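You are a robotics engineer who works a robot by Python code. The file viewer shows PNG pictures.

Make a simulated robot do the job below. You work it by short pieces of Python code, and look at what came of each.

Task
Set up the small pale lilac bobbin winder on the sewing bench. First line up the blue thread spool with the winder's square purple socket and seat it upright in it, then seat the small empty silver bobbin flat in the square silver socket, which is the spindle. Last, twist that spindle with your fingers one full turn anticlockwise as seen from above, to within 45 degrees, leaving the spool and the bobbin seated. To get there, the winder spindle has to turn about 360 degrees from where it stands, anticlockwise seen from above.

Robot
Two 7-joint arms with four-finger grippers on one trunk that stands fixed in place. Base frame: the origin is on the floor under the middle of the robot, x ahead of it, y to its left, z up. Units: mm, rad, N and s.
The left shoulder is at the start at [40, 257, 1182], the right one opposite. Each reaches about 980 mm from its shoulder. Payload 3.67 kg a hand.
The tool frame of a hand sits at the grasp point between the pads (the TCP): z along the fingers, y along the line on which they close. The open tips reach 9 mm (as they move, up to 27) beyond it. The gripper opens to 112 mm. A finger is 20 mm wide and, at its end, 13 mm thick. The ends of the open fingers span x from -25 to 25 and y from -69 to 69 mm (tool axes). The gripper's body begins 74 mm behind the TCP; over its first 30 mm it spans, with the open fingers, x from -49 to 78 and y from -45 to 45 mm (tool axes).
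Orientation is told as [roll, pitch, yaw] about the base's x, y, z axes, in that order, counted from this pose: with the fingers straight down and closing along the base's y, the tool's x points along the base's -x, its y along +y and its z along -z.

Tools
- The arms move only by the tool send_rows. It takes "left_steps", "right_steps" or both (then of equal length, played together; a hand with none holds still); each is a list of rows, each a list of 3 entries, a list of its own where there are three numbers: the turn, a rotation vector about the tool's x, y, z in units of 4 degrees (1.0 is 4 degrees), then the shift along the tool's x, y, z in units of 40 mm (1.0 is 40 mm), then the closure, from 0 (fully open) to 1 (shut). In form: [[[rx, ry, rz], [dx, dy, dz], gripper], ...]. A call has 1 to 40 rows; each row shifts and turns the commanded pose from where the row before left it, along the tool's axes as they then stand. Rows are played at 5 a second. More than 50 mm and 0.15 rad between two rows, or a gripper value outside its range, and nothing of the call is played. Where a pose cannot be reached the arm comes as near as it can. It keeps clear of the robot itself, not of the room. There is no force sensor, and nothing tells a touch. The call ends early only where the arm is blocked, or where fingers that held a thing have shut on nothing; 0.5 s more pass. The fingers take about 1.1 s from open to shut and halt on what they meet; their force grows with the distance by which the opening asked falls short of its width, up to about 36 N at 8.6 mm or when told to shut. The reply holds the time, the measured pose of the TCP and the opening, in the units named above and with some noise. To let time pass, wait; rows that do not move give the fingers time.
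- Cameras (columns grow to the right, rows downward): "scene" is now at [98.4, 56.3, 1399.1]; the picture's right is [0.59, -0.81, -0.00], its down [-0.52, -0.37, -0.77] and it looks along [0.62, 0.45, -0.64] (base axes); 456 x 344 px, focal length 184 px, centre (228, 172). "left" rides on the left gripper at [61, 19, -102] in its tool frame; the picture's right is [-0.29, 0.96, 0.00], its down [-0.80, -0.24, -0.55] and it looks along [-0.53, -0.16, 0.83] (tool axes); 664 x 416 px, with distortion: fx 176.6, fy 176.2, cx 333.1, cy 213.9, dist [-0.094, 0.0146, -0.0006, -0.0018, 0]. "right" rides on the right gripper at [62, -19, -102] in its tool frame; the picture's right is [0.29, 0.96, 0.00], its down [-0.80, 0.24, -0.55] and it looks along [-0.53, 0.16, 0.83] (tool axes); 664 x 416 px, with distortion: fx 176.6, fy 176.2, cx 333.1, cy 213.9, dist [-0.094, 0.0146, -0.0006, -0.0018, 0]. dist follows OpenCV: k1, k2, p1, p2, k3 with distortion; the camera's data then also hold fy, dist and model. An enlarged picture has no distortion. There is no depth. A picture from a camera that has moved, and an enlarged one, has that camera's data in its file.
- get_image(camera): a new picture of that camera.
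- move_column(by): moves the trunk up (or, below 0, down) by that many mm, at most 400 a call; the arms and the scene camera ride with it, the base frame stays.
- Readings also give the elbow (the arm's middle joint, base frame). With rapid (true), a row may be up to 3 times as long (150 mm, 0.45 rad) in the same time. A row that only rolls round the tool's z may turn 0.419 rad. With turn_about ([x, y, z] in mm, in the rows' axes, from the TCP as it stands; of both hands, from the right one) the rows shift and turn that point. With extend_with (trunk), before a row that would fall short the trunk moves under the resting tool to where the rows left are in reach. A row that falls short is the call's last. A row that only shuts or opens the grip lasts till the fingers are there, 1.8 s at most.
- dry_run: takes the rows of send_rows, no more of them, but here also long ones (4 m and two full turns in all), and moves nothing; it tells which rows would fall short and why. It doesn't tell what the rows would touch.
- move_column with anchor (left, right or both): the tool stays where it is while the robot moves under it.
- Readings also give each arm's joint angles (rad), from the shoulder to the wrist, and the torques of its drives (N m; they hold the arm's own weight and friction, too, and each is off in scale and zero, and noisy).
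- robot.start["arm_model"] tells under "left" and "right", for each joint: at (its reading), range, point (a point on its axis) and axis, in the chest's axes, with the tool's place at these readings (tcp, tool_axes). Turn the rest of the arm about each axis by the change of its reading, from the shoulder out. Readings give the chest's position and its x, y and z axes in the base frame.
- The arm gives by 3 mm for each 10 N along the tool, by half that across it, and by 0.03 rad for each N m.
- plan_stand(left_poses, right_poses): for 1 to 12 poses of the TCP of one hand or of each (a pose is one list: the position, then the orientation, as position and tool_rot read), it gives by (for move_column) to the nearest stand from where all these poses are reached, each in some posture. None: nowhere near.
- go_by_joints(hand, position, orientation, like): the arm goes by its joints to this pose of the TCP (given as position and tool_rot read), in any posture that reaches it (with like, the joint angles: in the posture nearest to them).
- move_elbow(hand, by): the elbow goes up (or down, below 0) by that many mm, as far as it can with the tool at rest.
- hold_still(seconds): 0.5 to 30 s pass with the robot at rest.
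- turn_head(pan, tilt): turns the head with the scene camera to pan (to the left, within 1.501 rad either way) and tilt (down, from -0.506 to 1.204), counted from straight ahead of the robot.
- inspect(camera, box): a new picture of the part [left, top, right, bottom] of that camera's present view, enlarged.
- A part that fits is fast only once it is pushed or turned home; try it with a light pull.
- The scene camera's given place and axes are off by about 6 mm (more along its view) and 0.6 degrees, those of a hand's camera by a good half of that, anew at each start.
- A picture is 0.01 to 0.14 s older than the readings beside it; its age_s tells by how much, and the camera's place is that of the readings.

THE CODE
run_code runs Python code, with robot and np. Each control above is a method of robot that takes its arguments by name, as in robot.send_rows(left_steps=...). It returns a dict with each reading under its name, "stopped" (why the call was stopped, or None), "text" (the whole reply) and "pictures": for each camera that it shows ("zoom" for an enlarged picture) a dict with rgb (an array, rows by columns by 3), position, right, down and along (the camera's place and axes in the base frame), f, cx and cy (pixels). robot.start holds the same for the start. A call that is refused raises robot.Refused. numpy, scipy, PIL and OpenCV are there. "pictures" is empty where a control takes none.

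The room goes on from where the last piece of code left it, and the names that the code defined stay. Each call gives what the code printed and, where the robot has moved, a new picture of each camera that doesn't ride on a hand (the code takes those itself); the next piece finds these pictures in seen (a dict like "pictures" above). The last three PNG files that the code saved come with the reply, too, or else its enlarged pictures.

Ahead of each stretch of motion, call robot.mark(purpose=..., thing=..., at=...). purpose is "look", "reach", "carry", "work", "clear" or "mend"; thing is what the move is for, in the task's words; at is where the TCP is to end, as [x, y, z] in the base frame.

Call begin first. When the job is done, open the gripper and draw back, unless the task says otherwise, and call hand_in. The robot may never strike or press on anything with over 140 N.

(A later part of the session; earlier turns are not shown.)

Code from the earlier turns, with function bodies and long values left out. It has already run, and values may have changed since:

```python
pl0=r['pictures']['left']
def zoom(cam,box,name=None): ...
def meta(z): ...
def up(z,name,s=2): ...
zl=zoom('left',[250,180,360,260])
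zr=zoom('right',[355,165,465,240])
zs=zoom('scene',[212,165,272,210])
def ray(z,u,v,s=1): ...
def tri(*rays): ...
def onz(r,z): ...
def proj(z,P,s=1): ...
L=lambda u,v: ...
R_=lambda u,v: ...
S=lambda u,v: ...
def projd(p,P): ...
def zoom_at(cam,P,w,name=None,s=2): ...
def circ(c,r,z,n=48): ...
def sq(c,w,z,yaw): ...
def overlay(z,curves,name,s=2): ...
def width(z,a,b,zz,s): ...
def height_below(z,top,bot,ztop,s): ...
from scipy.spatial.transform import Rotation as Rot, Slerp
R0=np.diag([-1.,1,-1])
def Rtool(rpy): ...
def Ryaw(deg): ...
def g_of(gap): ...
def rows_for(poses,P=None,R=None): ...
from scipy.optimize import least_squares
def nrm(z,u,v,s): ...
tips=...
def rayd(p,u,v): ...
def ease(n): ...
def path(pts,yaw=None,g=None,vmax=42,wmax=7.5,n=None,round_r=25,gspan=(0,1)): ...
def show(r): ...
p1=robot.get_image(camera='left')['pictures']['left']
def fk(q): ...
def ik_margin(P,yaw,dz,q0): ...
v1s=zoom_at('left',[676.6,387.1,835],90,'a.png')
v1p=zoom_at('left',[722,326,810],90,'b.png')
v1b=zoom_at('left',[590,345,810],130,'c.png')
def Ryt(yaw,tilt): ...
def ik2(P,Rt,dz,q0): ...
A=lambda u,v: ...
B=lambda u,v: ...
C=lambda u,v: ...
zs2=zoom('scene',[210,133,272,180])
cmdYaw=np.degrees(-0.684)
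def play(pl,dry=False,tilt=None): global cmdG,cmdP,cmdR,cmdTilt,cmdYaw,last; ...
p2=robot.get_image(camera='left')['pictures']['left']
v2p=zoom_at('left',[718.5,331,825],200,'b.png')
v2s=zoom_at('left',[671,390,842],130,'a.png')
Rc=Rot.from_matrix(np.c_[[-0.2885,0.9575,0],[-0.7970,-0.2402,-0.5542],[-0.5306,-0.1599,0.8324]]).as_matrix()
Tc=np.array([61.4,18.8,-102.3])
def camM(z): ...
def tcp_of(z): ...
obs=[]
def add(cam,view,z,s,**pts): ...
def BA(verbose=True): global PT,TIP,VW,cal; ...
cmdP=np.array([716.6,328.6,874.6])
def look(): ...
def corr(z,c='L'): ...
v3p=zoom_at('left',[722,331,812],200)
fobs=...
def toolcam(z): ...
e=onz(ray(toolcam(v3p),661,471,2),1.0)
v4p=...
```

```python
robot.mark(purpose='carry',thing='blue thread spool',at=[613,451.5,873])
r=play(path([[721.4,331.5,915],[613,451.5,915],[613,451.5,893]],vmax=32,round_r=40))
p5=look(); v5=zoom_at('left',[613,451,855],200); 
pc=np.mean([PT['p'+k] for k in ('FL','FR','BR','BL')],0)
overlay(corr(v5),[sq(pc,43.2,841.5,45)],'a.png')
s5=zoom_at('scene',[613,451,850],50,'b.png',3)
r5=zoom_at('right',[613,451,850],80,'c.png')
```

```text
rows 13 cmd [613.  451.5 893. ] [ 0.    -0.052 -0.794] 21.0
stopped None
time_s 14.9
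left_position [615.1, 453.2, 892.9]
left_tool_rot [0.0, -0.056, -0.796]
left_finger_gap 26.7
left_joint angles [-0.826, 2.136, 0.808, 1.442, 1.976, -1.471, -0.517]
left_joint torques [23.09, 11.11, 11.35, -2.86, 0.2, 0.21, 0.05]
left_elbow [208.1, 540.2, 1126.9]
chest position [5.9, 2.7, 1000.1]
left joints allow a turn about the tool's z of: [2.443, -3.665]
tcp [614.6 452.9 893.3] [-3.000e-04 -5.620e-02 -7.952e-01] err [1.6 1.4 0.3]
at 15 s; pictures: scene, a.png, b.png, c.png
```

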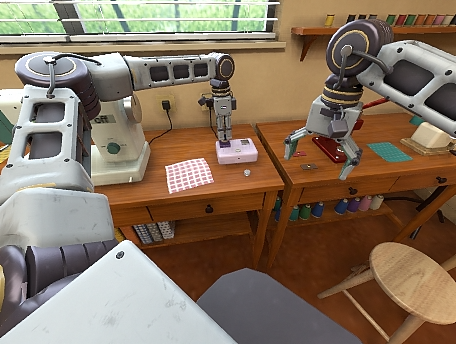

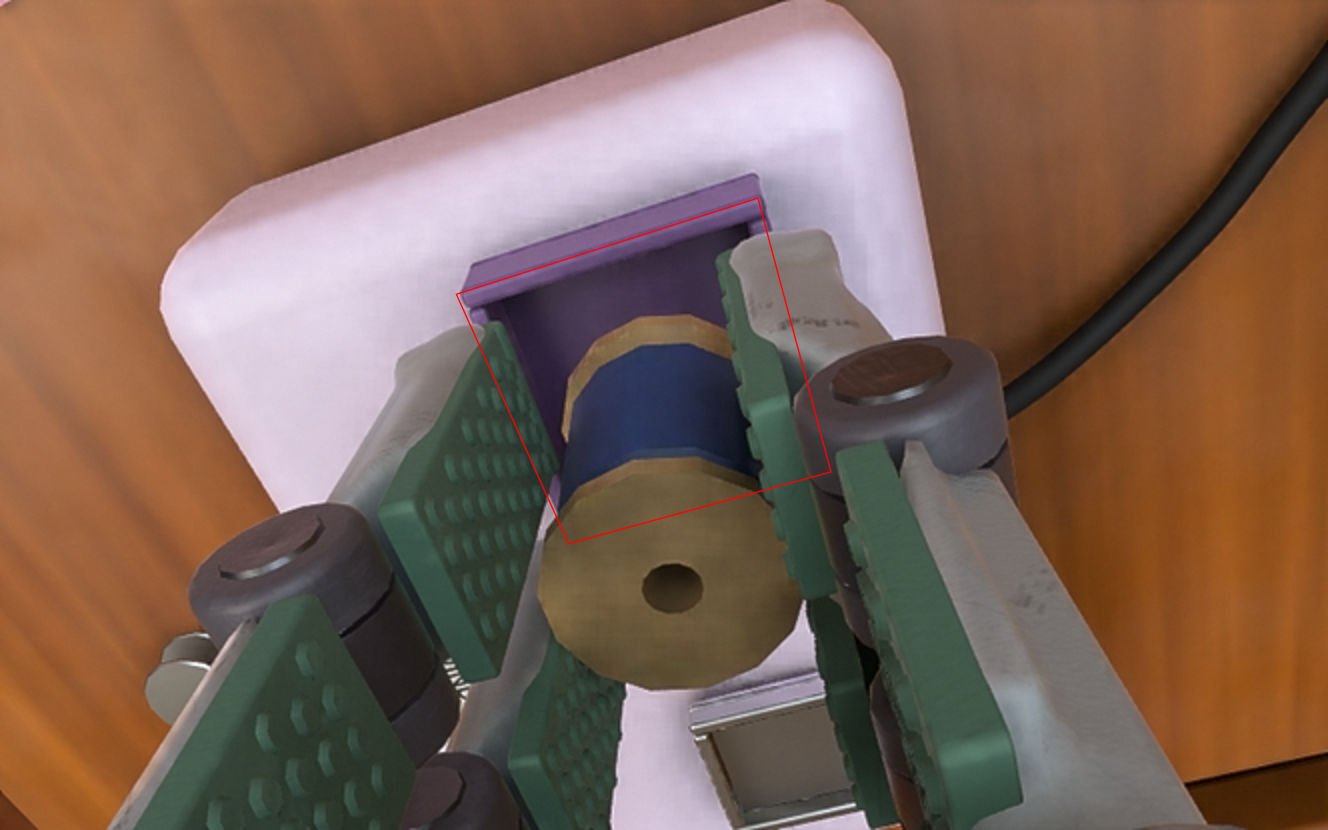

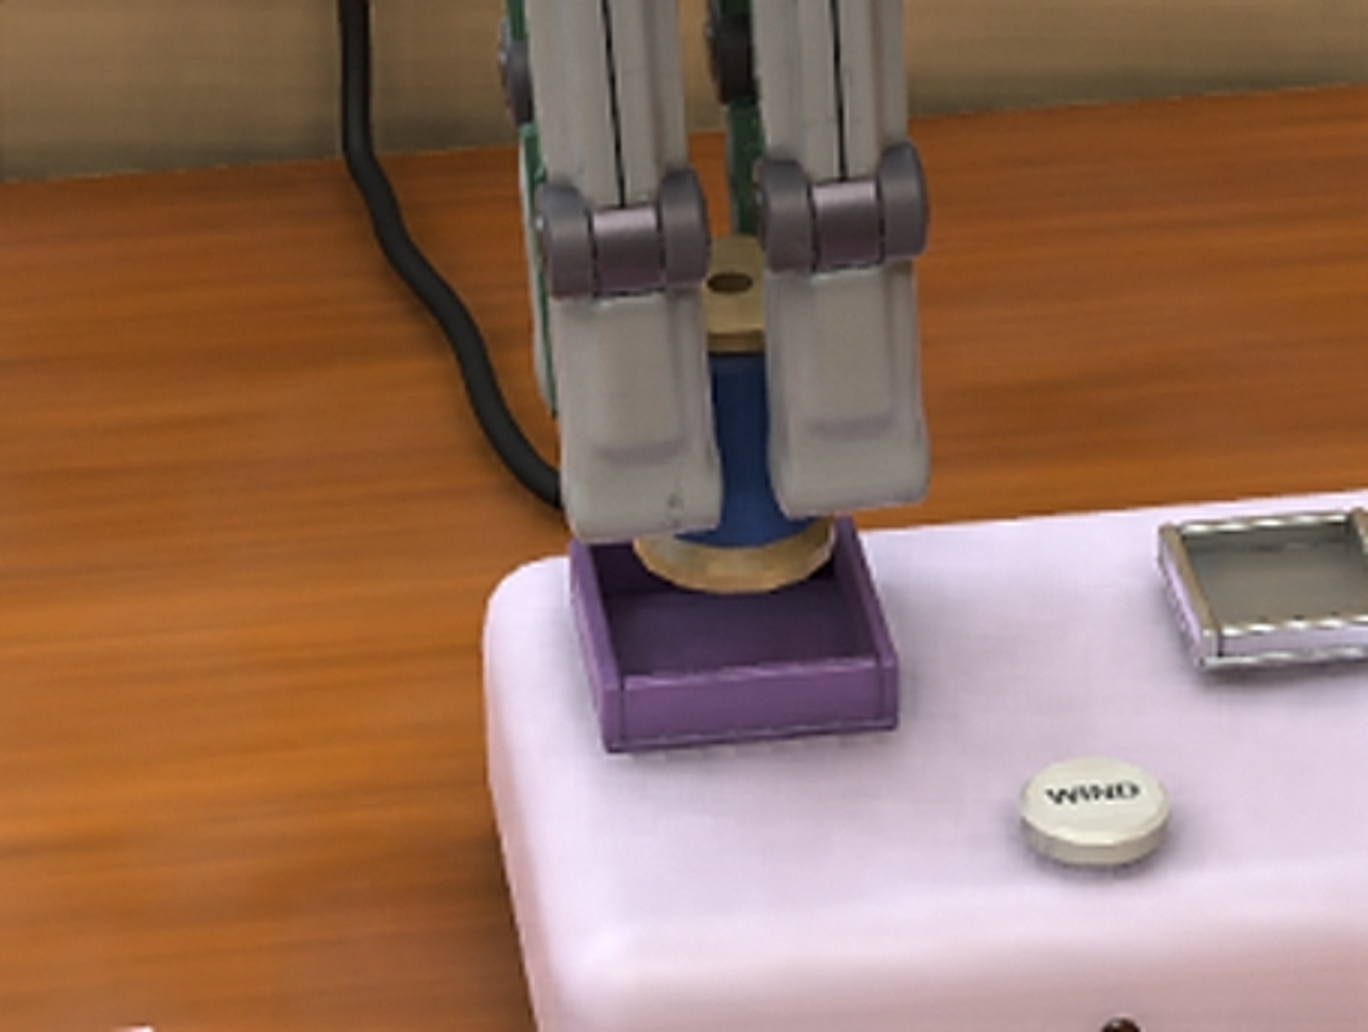

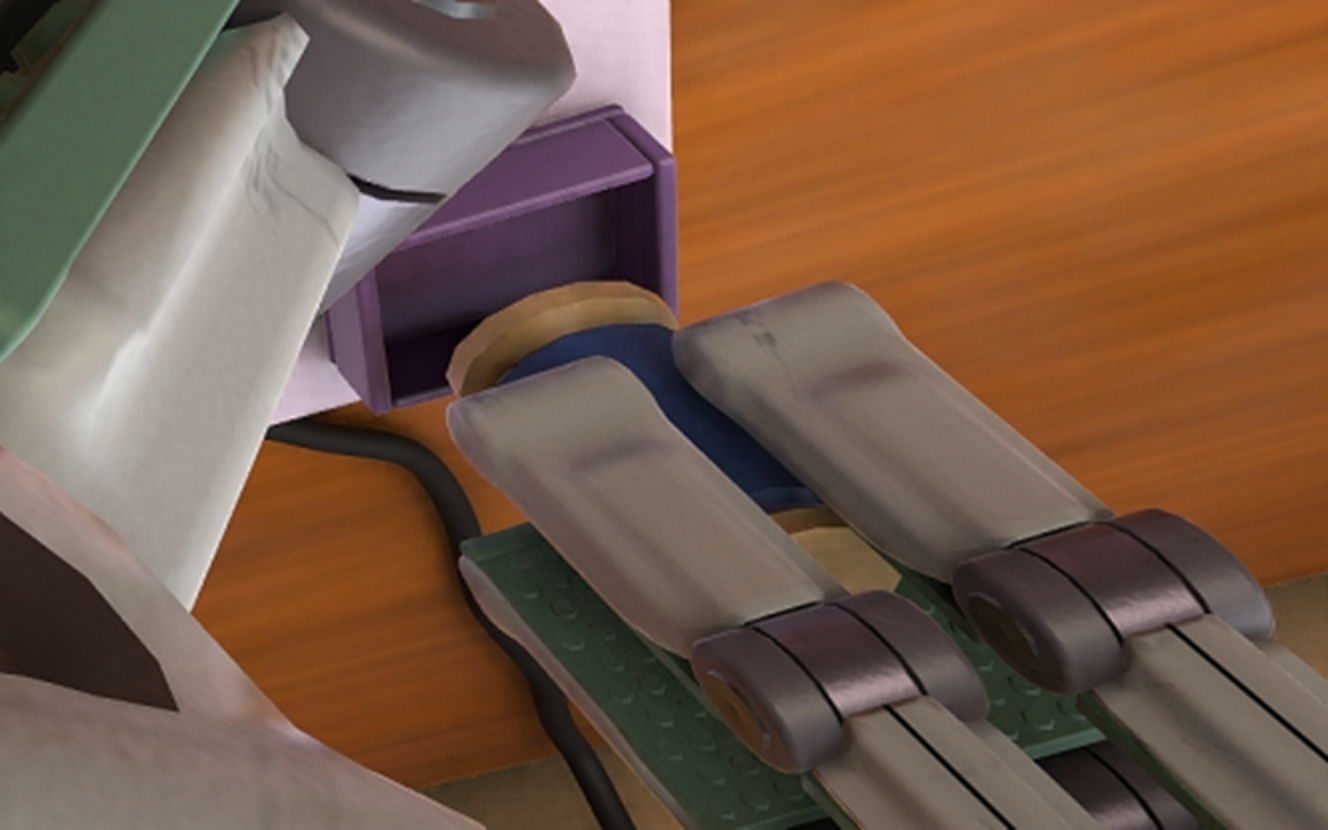

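```python
add('L','l5',v5,2,pFL=(461,295),pBL=(762,199),sFL=(690,727),sFR=(745,845),bob=(180,692)) if False else add('L','l5',v5,2,pFL=(461,295),pBL=(762,199),sFL=(690,727))
import inspect as _i
def BA(verbose=True):
    global cal,PT,VW,TIP
    names=sorted({o[6] for o in obs}); views=sorted({o[1] for o in obs}); gs=sorted({f[6] for f in fobs})
    x0=np.r_[np.zeros(18),np.zeros(6*len(views)),np.concatenate([tri(*[ray(o[2],o[3],o[4],o[5]) for o in obs if o[6]==n])[0] for n in names]),[9 if g=='open' else 25 for g in gs],0,0]
    Ms=[camM(o[2]) for o in obs]
    def unpack(x):
        i=18; cal={c:x[6*k:6*k+6] for k,c in enumerate('LRS')}
        VW={v:x[i+6*k:i+6*k+6] for k,v in enumerate(views)}; i+=6*len(views)
        PT={n:x[i+3*k:i+3*k+3] for k,n in enumerate(names)}; i+=3*len(names)
        TIP={g:x[i+k] for k,g in enumerate(gs)}; TIP['dy']=x[-2]; TIP['dx']=x[-1]
        return cal,VW,PT,TIP
    def res(x):
        cal,VW,PT,TIP=unpack(x); r=[]
        RC={c:Rot.from_rotvec(cal[c][3:]).as_matrix() for c in cal}; RV={v:Rot.from_rotvec(VW[v][3:]).as_matrix() for v in VW}
        for (c,vw,z,u,v,s,n),M in zip(obs,Ms):
            M=RV[vw]@M; p=z['position']+VW[vw][:3]+M@cal[c][:3]; qv=(M@RC[c]).T@(PT[n]-p)
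            r+=list((qv[:2]/qv[2]-nrm(z,u,v,s))/np.hypot(0.6/z['f'],0.15/qv[2]))
        for z,u,v,s,fx,fy,g in fobs:
            qv=(Rc@RC['L']).T@(np.array([fx+TIP['dx']*np.sign(fx)*(1 if abs(fx)>15 else -1),fy+np.sign(fy)*TIP['dy'],TIP[g]])-Tc-Rc@cal['L'][:3])
            r+=list((qv[:2]/qv[2]-nrm(z,u,v,s))/(0.3/qv[2]))
        for c in cal:
            k=1 if c=='S' else 0.55; r+=list(cal[c][:3]/(np.array([4,4,6])*k))+list(cal[c][3:]/(0.008*k))
        for v in VW: r+=list(VW[v][:3]/0.8)+list(VW[v][3:]/0.002)
        r+=[(TIP['open']-8.8)/0.5,TIP['dy']/0.7,TIP['dx']/0.4]
        for grp in (('sFL','sFR','sBR','sBL'),('pFL','pFR','pBR','pBL')):
            zz=np.array([PT[k][2] for k in grp]); r+=list((zz-zz.mean())/0.1)
        return np.array(r)
    s=least_squares(res,x0,x_scale='jac'); cal,VW,PT,TIP=unpack(s.x)
    sd=unpack(np.sqrt(np.diag(np.linalg.inv(s.jac.T@s.jac))))
    print('cost',2*s.cost,'dof',len(s.fun)-len(s.x))
    if verbose:
        for c in cal: print(c,cal[c][:3].round(1),cal[c][3:].round(4),sd[0][c].round(3))
        for v in VW: print(v,VW[v][:3].round(1),VW[v][3:].round(4))
        for n in PT: print(n,PT[n].round(1),sd[2][n].round(1))
    print({k:round(float(v),2) for k,v in TIP.items()})
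    for p in 'sp': print(p,np.mean([PT[p+k] for k in ('FL','FR','BR','BL')],0).round(1),np.linalg.norm(PT[p+'FL']-PT[p+'BR'])/2**.5)
BA()
def vcorr(z,vw):
    z=dict(z); M=Rot.from_rotvec(VW[vw][3:]).as_matrix()@camM(z); z['position']=z['position']+VW[vw][:3]; z['right'],z['down'],z['along']=M.T; return z
print('tcp',tcp_of(vcorr(v5,'l5'))[0], tcp_of(vcorr(v3p,'l3'))[0])
zz=corr(vcorr(v5,'l5')); print('spool top',onz(ray(zz,673,588,2),892))
zz=corr(vcorr(zs2,'s1'),'S')
print('spool h',height_below(zz,(1160,287),(1138,469),PT['spool'][2],3))
print('bobbin h',height_below(zz,(820,881),(815,936),PT['bob'][2],3), width(zz,(751,840),(885,840),PT['bob'][2],3))
print('purple outer h',height_below(zz,(340,264),(340,317),PT['pFL'][2],3),'inner',height_below(zz,(310,154),(311,196),PT['pFL'][2],3))
print('silver outer h',height_below(zz,(788,223),(785,258),PT['sFL'][2],3),'inner',height_below(zz,(750,145),(749,171),PT['sFL'][2],3))
zz=corr(vcorr(v1s,'l1')); print('silver inner',width(zz,(404,177),(783,85),PT['sFL'][2],2))
```

```text
cost 62.59565744771326 dof 113
L [ 2.  -0.4  0.7] [-0.0007  0.0018 -0.0015] [0.351 0.422 0.576 0.002 0.002 0.002]
R [ 0.9  2.3 -2.9] [-0.0072  0.0041 -0.0022] [1.762 1.759 1.986 0.003 0.003 0.003]
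S [-3.2  1.3 -7.8] [ 0.0047 -0.0017 -0.0026] [2.507 2.627 2.645 0.003 0.003 0.003]
l0 [ 0.  -0.3 -0.3] [ 0.0002  0.0009 -0.0012]
l1 [ 0.9  0.1 -0.6] [ 0.     -0.001  -0.0001]
l2 [ 0.2  0.3 -0.1] [ 0.0002 -0.0003  0.0004]
l3 [-0.8 -0.6  0.1] [-0.0004  0.0005 -0.0004]
l5 [-0.3  0.3  0.6] [-0.0004 -0.0001  0.0003]
r0 [0.1 0.2 0.3] [ 0.0009 -0.0013  0.0008]
s0 [-0.5 -0.2  0.1] [-0.0001  0.0006  0.0001]
s1 [ 0.3  0.2 -0. ] [ 0.0002 -0.0009  0.    ]
bob [563.  308.5 790.8] [0.6 0.7 1.1]
btn [608.  381.9 835.3] [0.5 0.5 1. ]
pBL [613.9 481.8 840.9] [0.5 0.5 1. ]
pBR [644.6 451.1 840.9] [0.6 0.5 1. ]
pFL [583.3 450.9 840.9] [0.5 0.5 1. ]
pFR [614.  420.6 840.9] [0.6 0.5 1. ]
sBL [674.1 414.  838.3] [0.5 0.5 1. ]
sBR [697.  391.1 838.3] [0.5 0.5 1. ]
sFL [651.2 391.  838.3] [0.5 0.5 0.9]
sFR [673.9 368.1 838.3] [0.5 0.5 1. ]
spool [722.6 331.2 821.6] [0.6 0.6 1.1]
{'g46': 25.66, 'g56': 25.37, 'open': 8.9, 'dy': 0.23, 'dx': 0.06}
s [674.1 391.  838.3] 32.39711703051622
p [614.  451.1 840.9] 43.30660064276076
tcp [614.37102492 453.23990544 893.90405553] [721.6695163  332.78426472 823.07556555]
spool top [615.73001685 452.11612559 892.        ]
spool h 41.17433270927097
bobbin h 12.108923253389207 22.702608830099074
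purple outer h 11.213316273535611 inner 9.061947395881475
silver outer h 7.495466895998334 inner 5.63461893541205
silver inner 27.28295082949402
at 15 s; pictures: none, as the robot has not moved
```

```python
r=play(path([[611.3,450.5,885],[611.3,450.5,872]],n=5,round_r=5))
look(); v6=zoom_at('left',[613,451,850],200,'a.png')
s6=zoom_at('scene',[613,451,850],50,'b.png',3)
r6=zoom_at('right',[613,451,850],80,'c.png')
```

```text
rows 5 cmd [611.3 450.5 872. ] [ 0.    -0.052 -0.794] 21.0
stopped None
time_s 16.3
left_position [612.6, 451.4, 874.2]
left_tool_rot [0.002, -0.056, -0.796]
left_finger_gap 26.7
left_joint angles [-0.845, 2.128, 0.794, 1.463, 1.967, -1.435, -0.511]
left_joint torques [18.3, 10.22, 8.74, -1.91, 0.06, 0.53, -0.07]
left_elbow [206.6, 542.9, 1121.5]
chest position [3.6, 1.6, 999.7]
left joints allow a turn about the tool's z of: [2.443, -3.665]
tcp [612.3 451.7 875.3] [ 2.000e-04 -5.650e-02 -7.959e-01] err [1.  1.2 3.3]
at 16 s; pictures: scene, a.png, b.png, c.png
```

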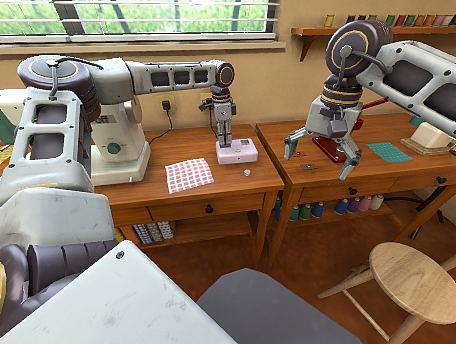

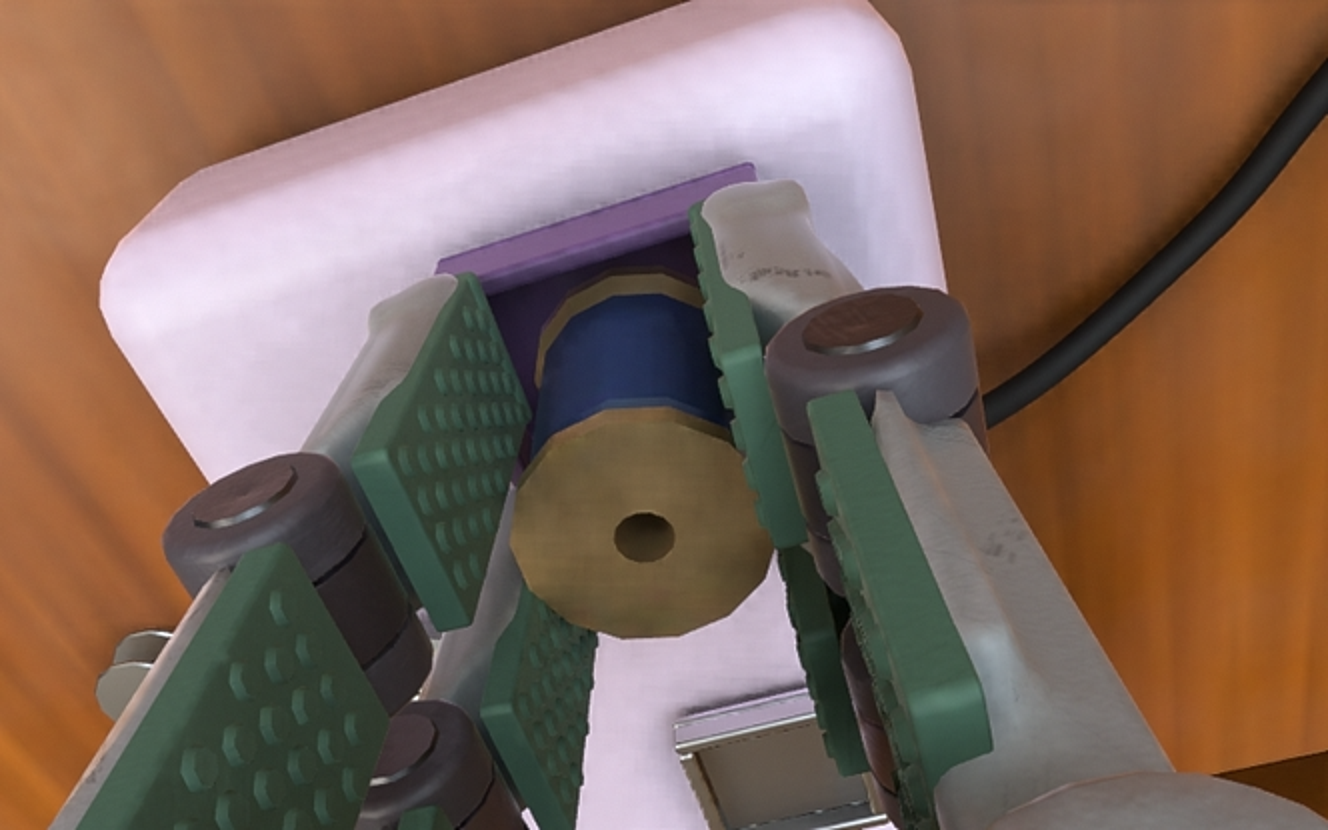

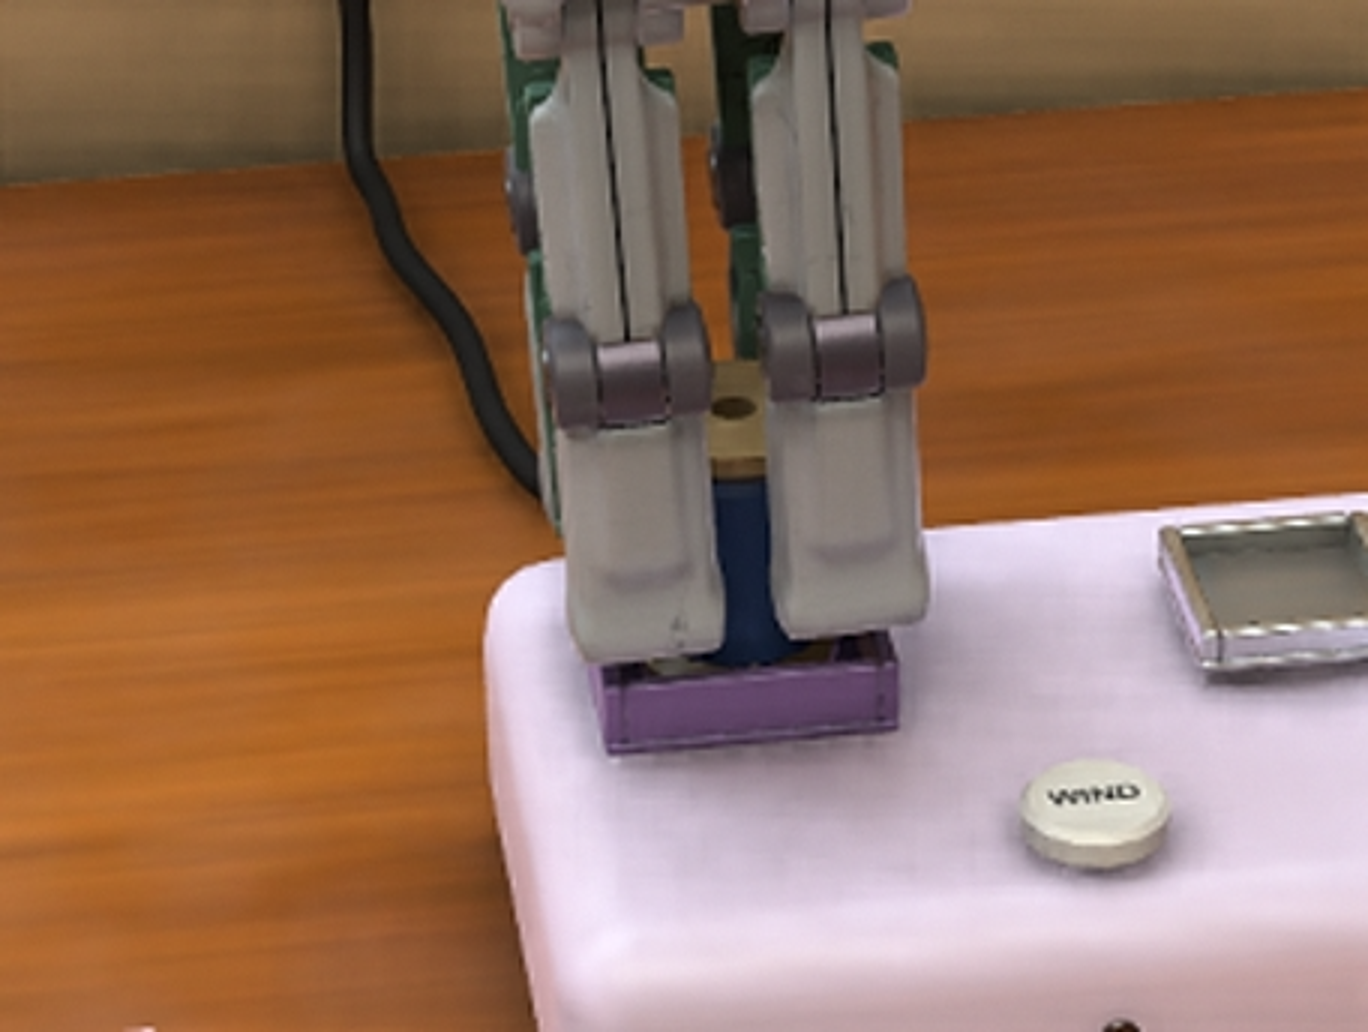

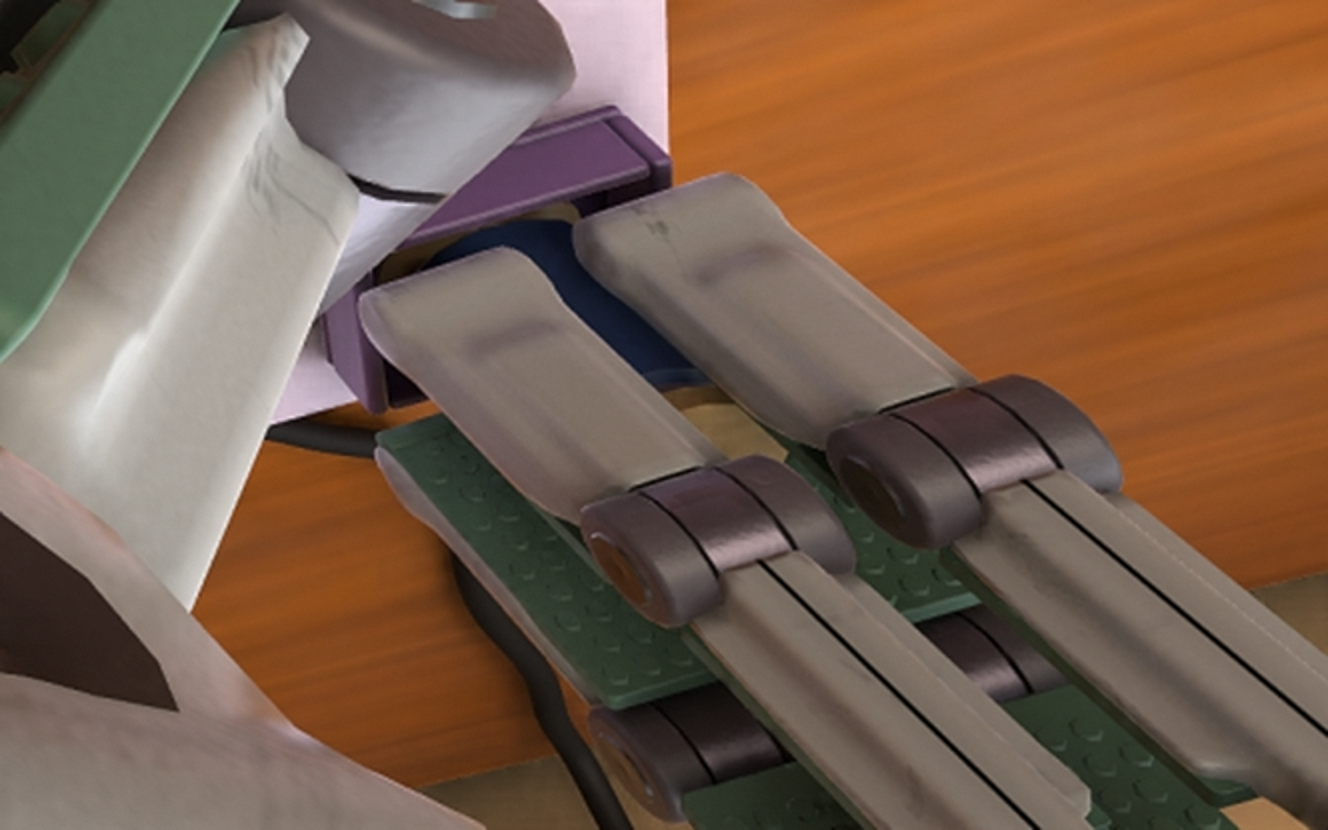

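```python
robot.mark(purpose='clear',thing='blue thread spool',at=[611,450.5,915])
pl=[(cmdP+[0,0,1.5],cmdYaw,g_of(34)),(cmdP+[0,0,2.5],cmdYaw,g_of(44)),(cmdP+[0,0,5],cmdYaw,g_of(44)),(cmdP+[0,0,16],cmdYaw,g_of(44)),(cmdP+[0,0,32],cmdYaw,g_of(44)),(cmdP+[0,0,44],cmdYaw,g_of(44))]
r=play(pl)
robot.mark(purpose='reach',thing='small empty silver bobbin',at=[563,308.5,813])
r=play(path([[562.5,308.5,900],[562.5,308.5,832]],yaw=-135.2,g=g_of(40),round_r=50,wmax=8),tilt=0)
p7=look(); v7=zoom_at('left',[563,308.5,795],170); overlay(corr(v7),[circ(PT['bob'],11.3,PT['bob'][2]),circ(PT['bob'],11.3,PT['bob'][2]-12)],'a.png')
s7=zoom('scene',[210,130,272,182],None); up(s7,'b.png',3)
r7=zoom_at('right',[563,308.5,795],80,'c.png')
```

```text
rows 6 cmd [611.3 450.5 916. ] [ 0.    -0.052 -0.794] 44.0
stopped None
time_s 17.9
left_position [610.8, 451.8, 915.3]
left_tool_rot [0.0, -0.058, -0.796]
left_finger_gap 44.1
left_joint angles [-0.791, 2.143, 0.81, 1.438, 1.991, -1.508, -0.517]
left_joint torques [23.46, 11.54, 11.65, -2.64, 0.23, 0.14, 0.02]
left_elbow [203.7, 541.4, 1133.5]
chest position [4.8, 3.2, 1001.2]
left joints allow a turn about the tool's z of: [2.443, -3.665]
rows 18 cmd [562.5 308.5 832. ] [ 0.    0.   -2.36] 40.0
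stopped None
time_s 22.0
left_position [563.0, 309.6, 831.0]
left_tool_rot [0.001, -0.001, -2.356]
left_finger_gap 41.0
left_joint angles [-0.853, 2.217, 0.803, 1.784, 1.943, -1.337, -1.703]
left_joint torques [23.08, 5.98, 11.7, -2.48, 0.07, -0.02, 0.16]
left_elbow [228.4, 523.4, 1135.4]
chest position [4.9, 2.8, 1000.7]
left joints allow a turn about the tool's z of: [1.222, -4.887]
tcp [562.7 310.1 830.9] [ 1.0000e-03 -3.1000e-03 -2.3565e+00] err [ 0.2  1.6 -1.1]
at 22 s; pictures: scene, a.png, b.png, c.png
```

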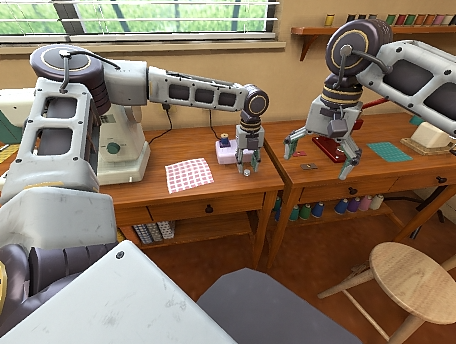

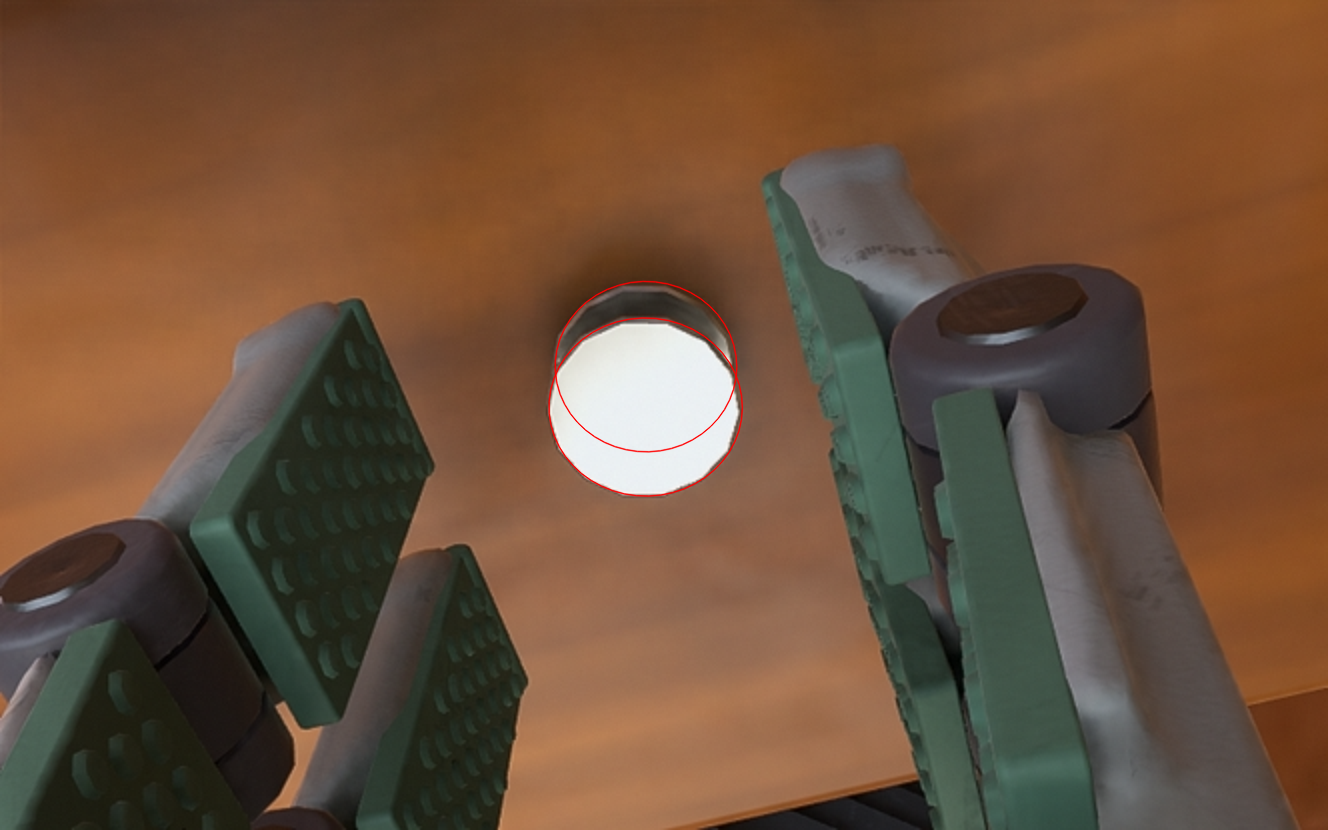

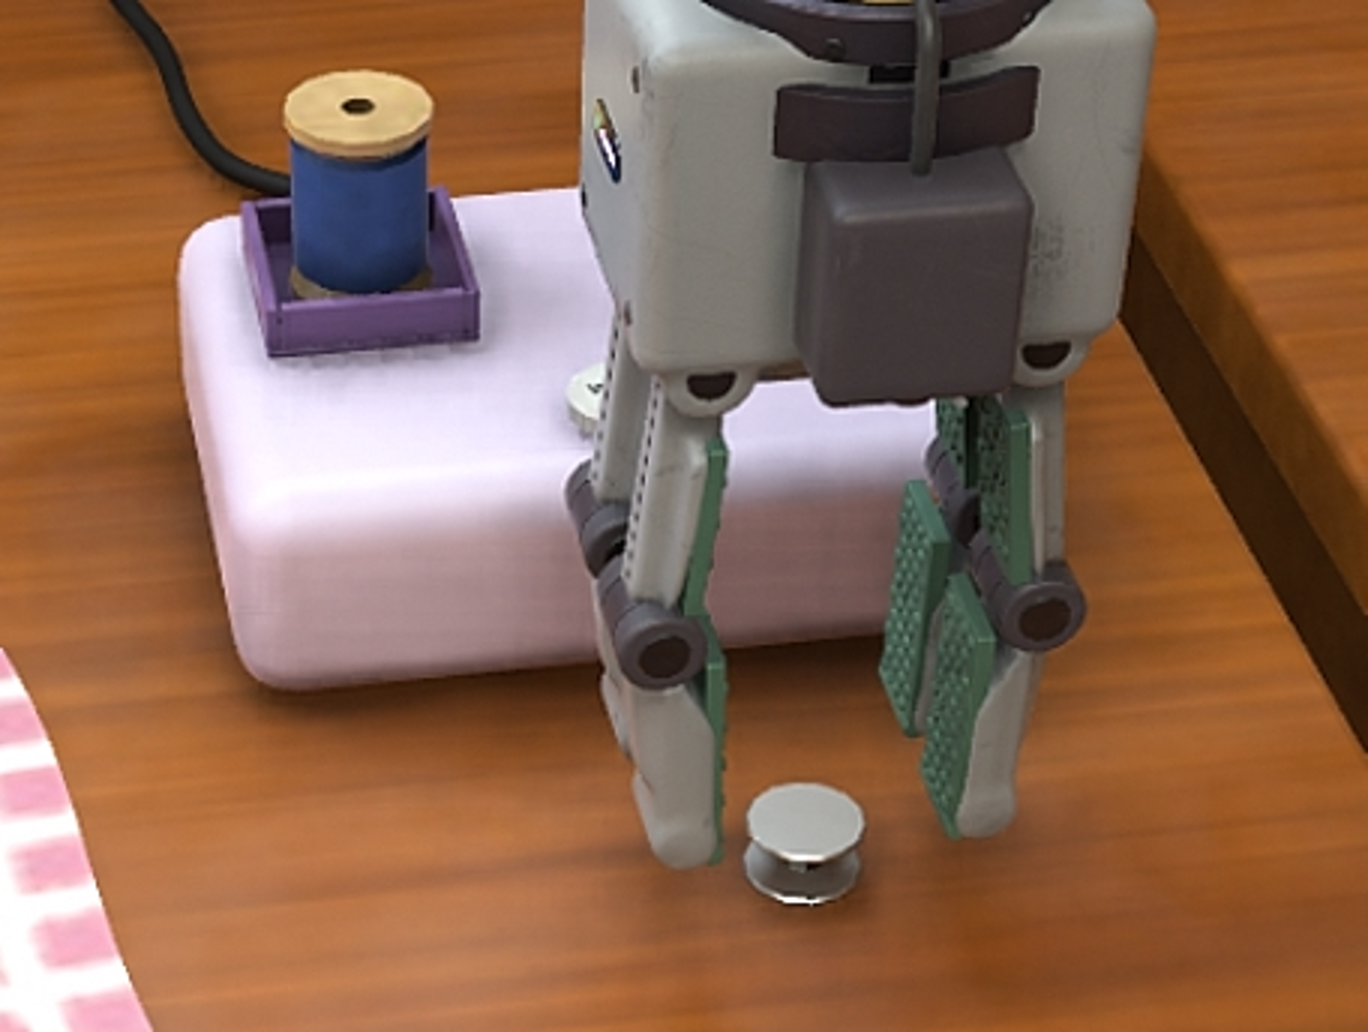

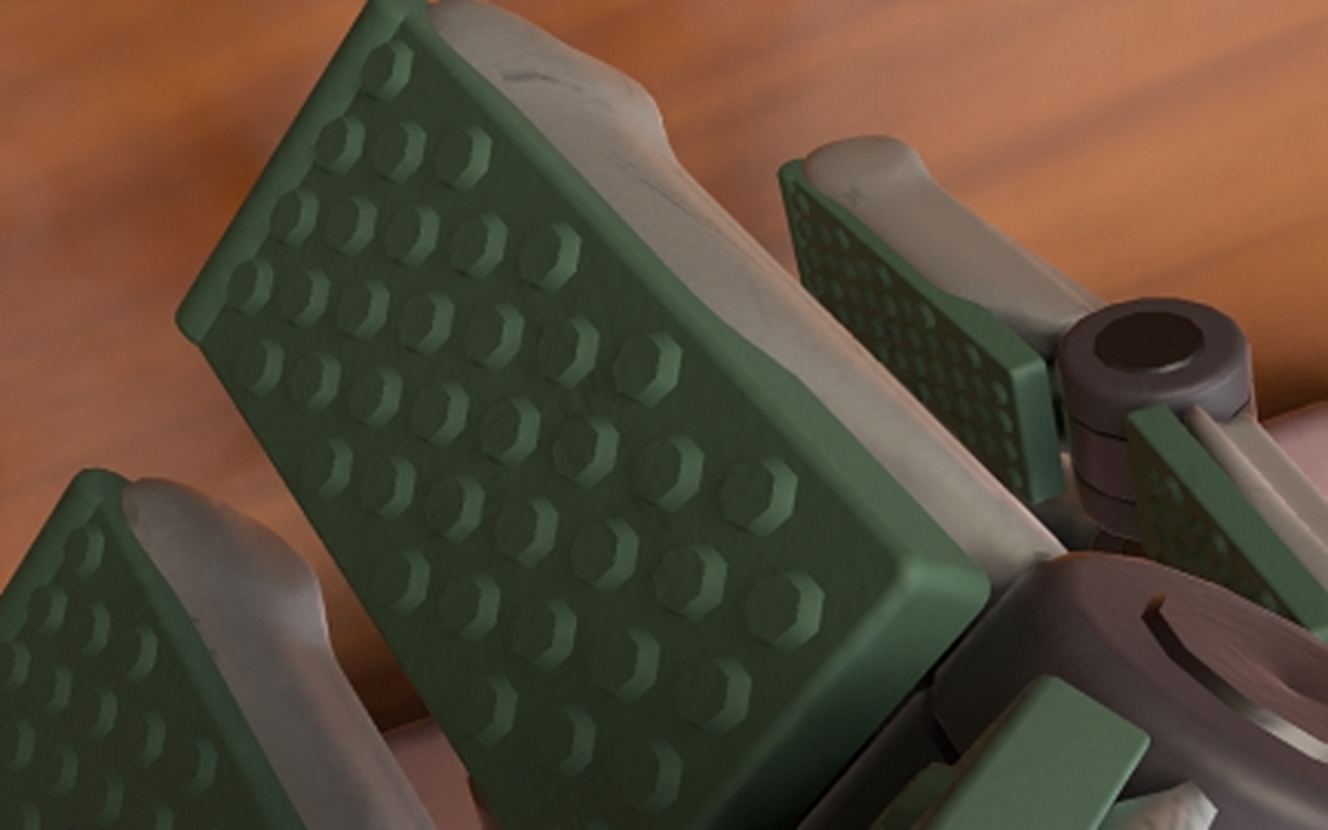

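```python
add('L','l7',v7,2,bob=(645,410))
add('S','s7',s7,3,bob=(806,819),pFL=(263,305),pFR=(479,289),pBR=(445,186),pBL=(241,202))
fobs+=[(v4p,485,198,2,25,-13.35,'g27'),(v4p,543,339,2,5,-13.35,'g27'),(v4p,701,135,2,25,13.35,'g27')]
fobs+=[(v7,362,296,2,25,-20.4,'g41'),(v7,436,468,2,5,-20.4,'g41'),(v7,469,543,2,-5,-20.4,'g41'),(v7,529,681,2,-25,-20.4,'g41'),(v7,760,178,2,25,20.4,'g41')]
BA()
P,Rt=tcp_of(vcorr(v7,'l7')); print(P, 'bobbin in tool',Rt.T@(PT['bob']-P), 'base',PT['bob']-P)
zz=corr(vcorr(s7,'s7'),'S')
overlay(zz,[np.array([P+Rt@np.array([x,y,26]) for x,y in ((25,20.4),(-25,20.4),(-25,-20.4),(25,-20.4),(25,20.4))]),circ(PT['bob'],11.3,PT['bob'][2]),circ(PT['bob'],11.3,PT['bob'][2]-12),circ([614,451.1],15,873.3)],'a.png',3)
```

```text
cost 80.45698721839678 dof 139
L [ 2.  -0.5  0.9] [-0.001   0.0018 -0.0014] [0.332 0.413 0.529 0.002 0.002 0.001]
R [ 0.9  2.3 -2.9] [-0.0073  0.0041 -0.0025] [1.752 1.757 1.967 0.003 0.003 0.003]
S [-3.   1.7 -7.5] [ 0.0054 -0.0019 -0.0025] [2.388 2.505 2.544 0.003 0.003 0.003]
l0 [ 0.  -0.3 -0.4] [ 0.0002  0.001  -0.0014]
l1 [ 0.9  0.1 -0.6] [ 0.    -0.001 -0.   ]
l2 [ 0.1  0.3 -0.1] [ 0.0002 -0.0002  0.0004]
l3 [-0.8 -0.6  0.1] [-0.0004  0.0005 -0.0004]
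l5 [-0.3  0.3  0.6] [-0.0004 -0.0002  0.0002]
l7 [ 0.1 -0.  -0. ] [-0.     -0.0001  0.    ]
r0 [0.1 0.2 0.3] [ 0.0008 -0.0013  0.0009]
s0 [-0.6 -0.2  0.1] [-0.0002  0.0009  0.0001]
s1 [ 0.2  0.1 -0. ] [ 0.0003 -0.0006  0.    ]
s7 [ 0.2  0.1 -0. ] [ 0.0001 -0.0007  0.    ]
bob [563.  308.4 790.7] [0.5 0.5 1. ]
btn [608.  381.9 835.3] [0.4 0.5 0.9]
pBL [614.  481.7 840.9] [0.5 0.5 0.9]
pBR [644.6 451.  840.9] [0.6 0.5 0.9]
pFL [583.4 451.  841. ] [0.5 0.5 0.9]
pFR [614.1 420.6 840.9] [0.5 0.5 0.9]
sBL [674.1 414.  838.3] [0.4 0.4 0.9]
sBR [697.  391.  838.2] [0.5 0.5 0.9]
sFL [651.2 391.  838.3] [0.4 0.4 0.9]
sFR [673.9 368.1 838.3] [0.4 0.5 0.9]
spool [722.6 331.2 821.6] [0.5 0.6 1. ]
{'g27': 27.56, 'g41': 26.66, 'g46': 25.7, 'g56': 25.37, 'open': 8.89, 'dy': 0.16, 'dx': -0.02}
s [674.1 391.  838.3] 32.38771673827343
p [614.  451.1 840.9] 43.28761948918961
[562.80468661 310.07336692 830.84515142] bobbin in tool [-0.88927616  1.25195846 40.1839352 ] base [  0.19995786  -1.63024953 -40.17971085]
at 22 s; pictures: a.png
```

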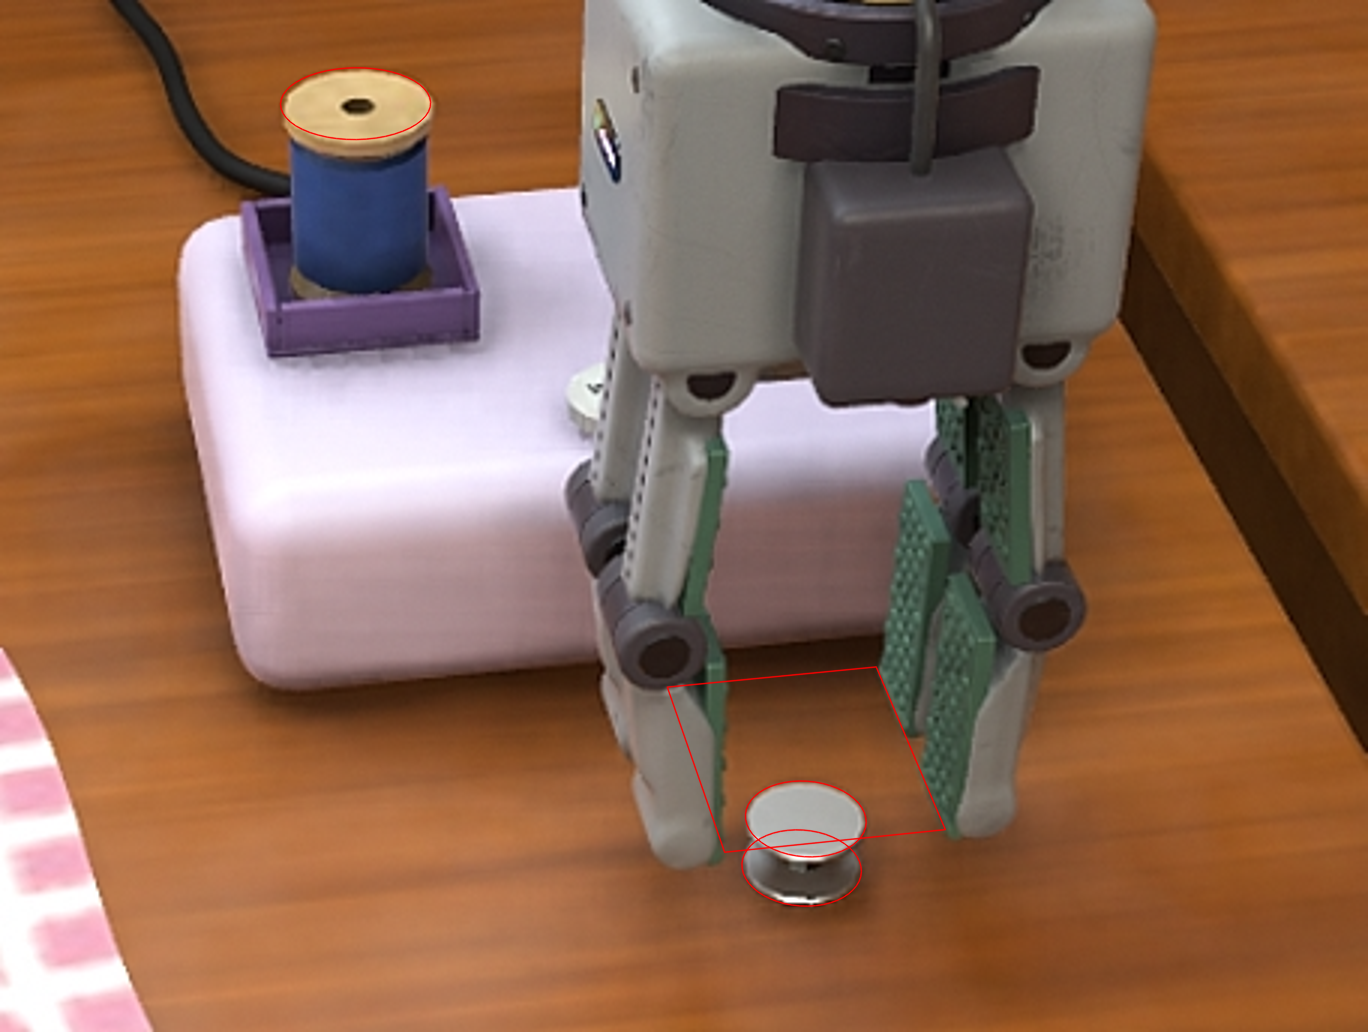

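```python
r=play(path([cmdP+[0.2,-1.6,-18.2]],g=g_of(31),n=4))
p8=look(); v8=zoom_at('left',[563,308.5,790],130); overlay(toolcam(v8),[circ([0,0],11.3,22),circ([0,0],11.3,33.7)],'a.png')
s8=zoom_at('scene',[563,308.5,792],36,'b.png',3)
```

```text
rows 4 cmd [562.7 306.9 813.8] [ 0.    0.   -2.36] 31.0
stopped None
time_s 23.2
left_position [564.1, 308.8, 812.7]
left_tool_rot [0.003, 0.003, -2.366]
left_finger_gap 32.7
left_joint angles [-0.878, 2.222, 0.791, 1.791, 1.922, -1.3, -1.702]
left_joint torques [23.53, 6.59, 10.65, -2.07, 0.09, 0.18, 0.14]
left_elbow [232.5, 520.6, 1127.8]
chest position [4.8, 2.9, 1000.7]
left joints allow a turn about the tool's z of: [1.222, -4.887]
tcp [563.7 308.5 814.6] [ 0.0039  0.0029 -2.3644] err [1.  1.6 0.8]
at 23 s; pictures: scene, a.png, b.png
```

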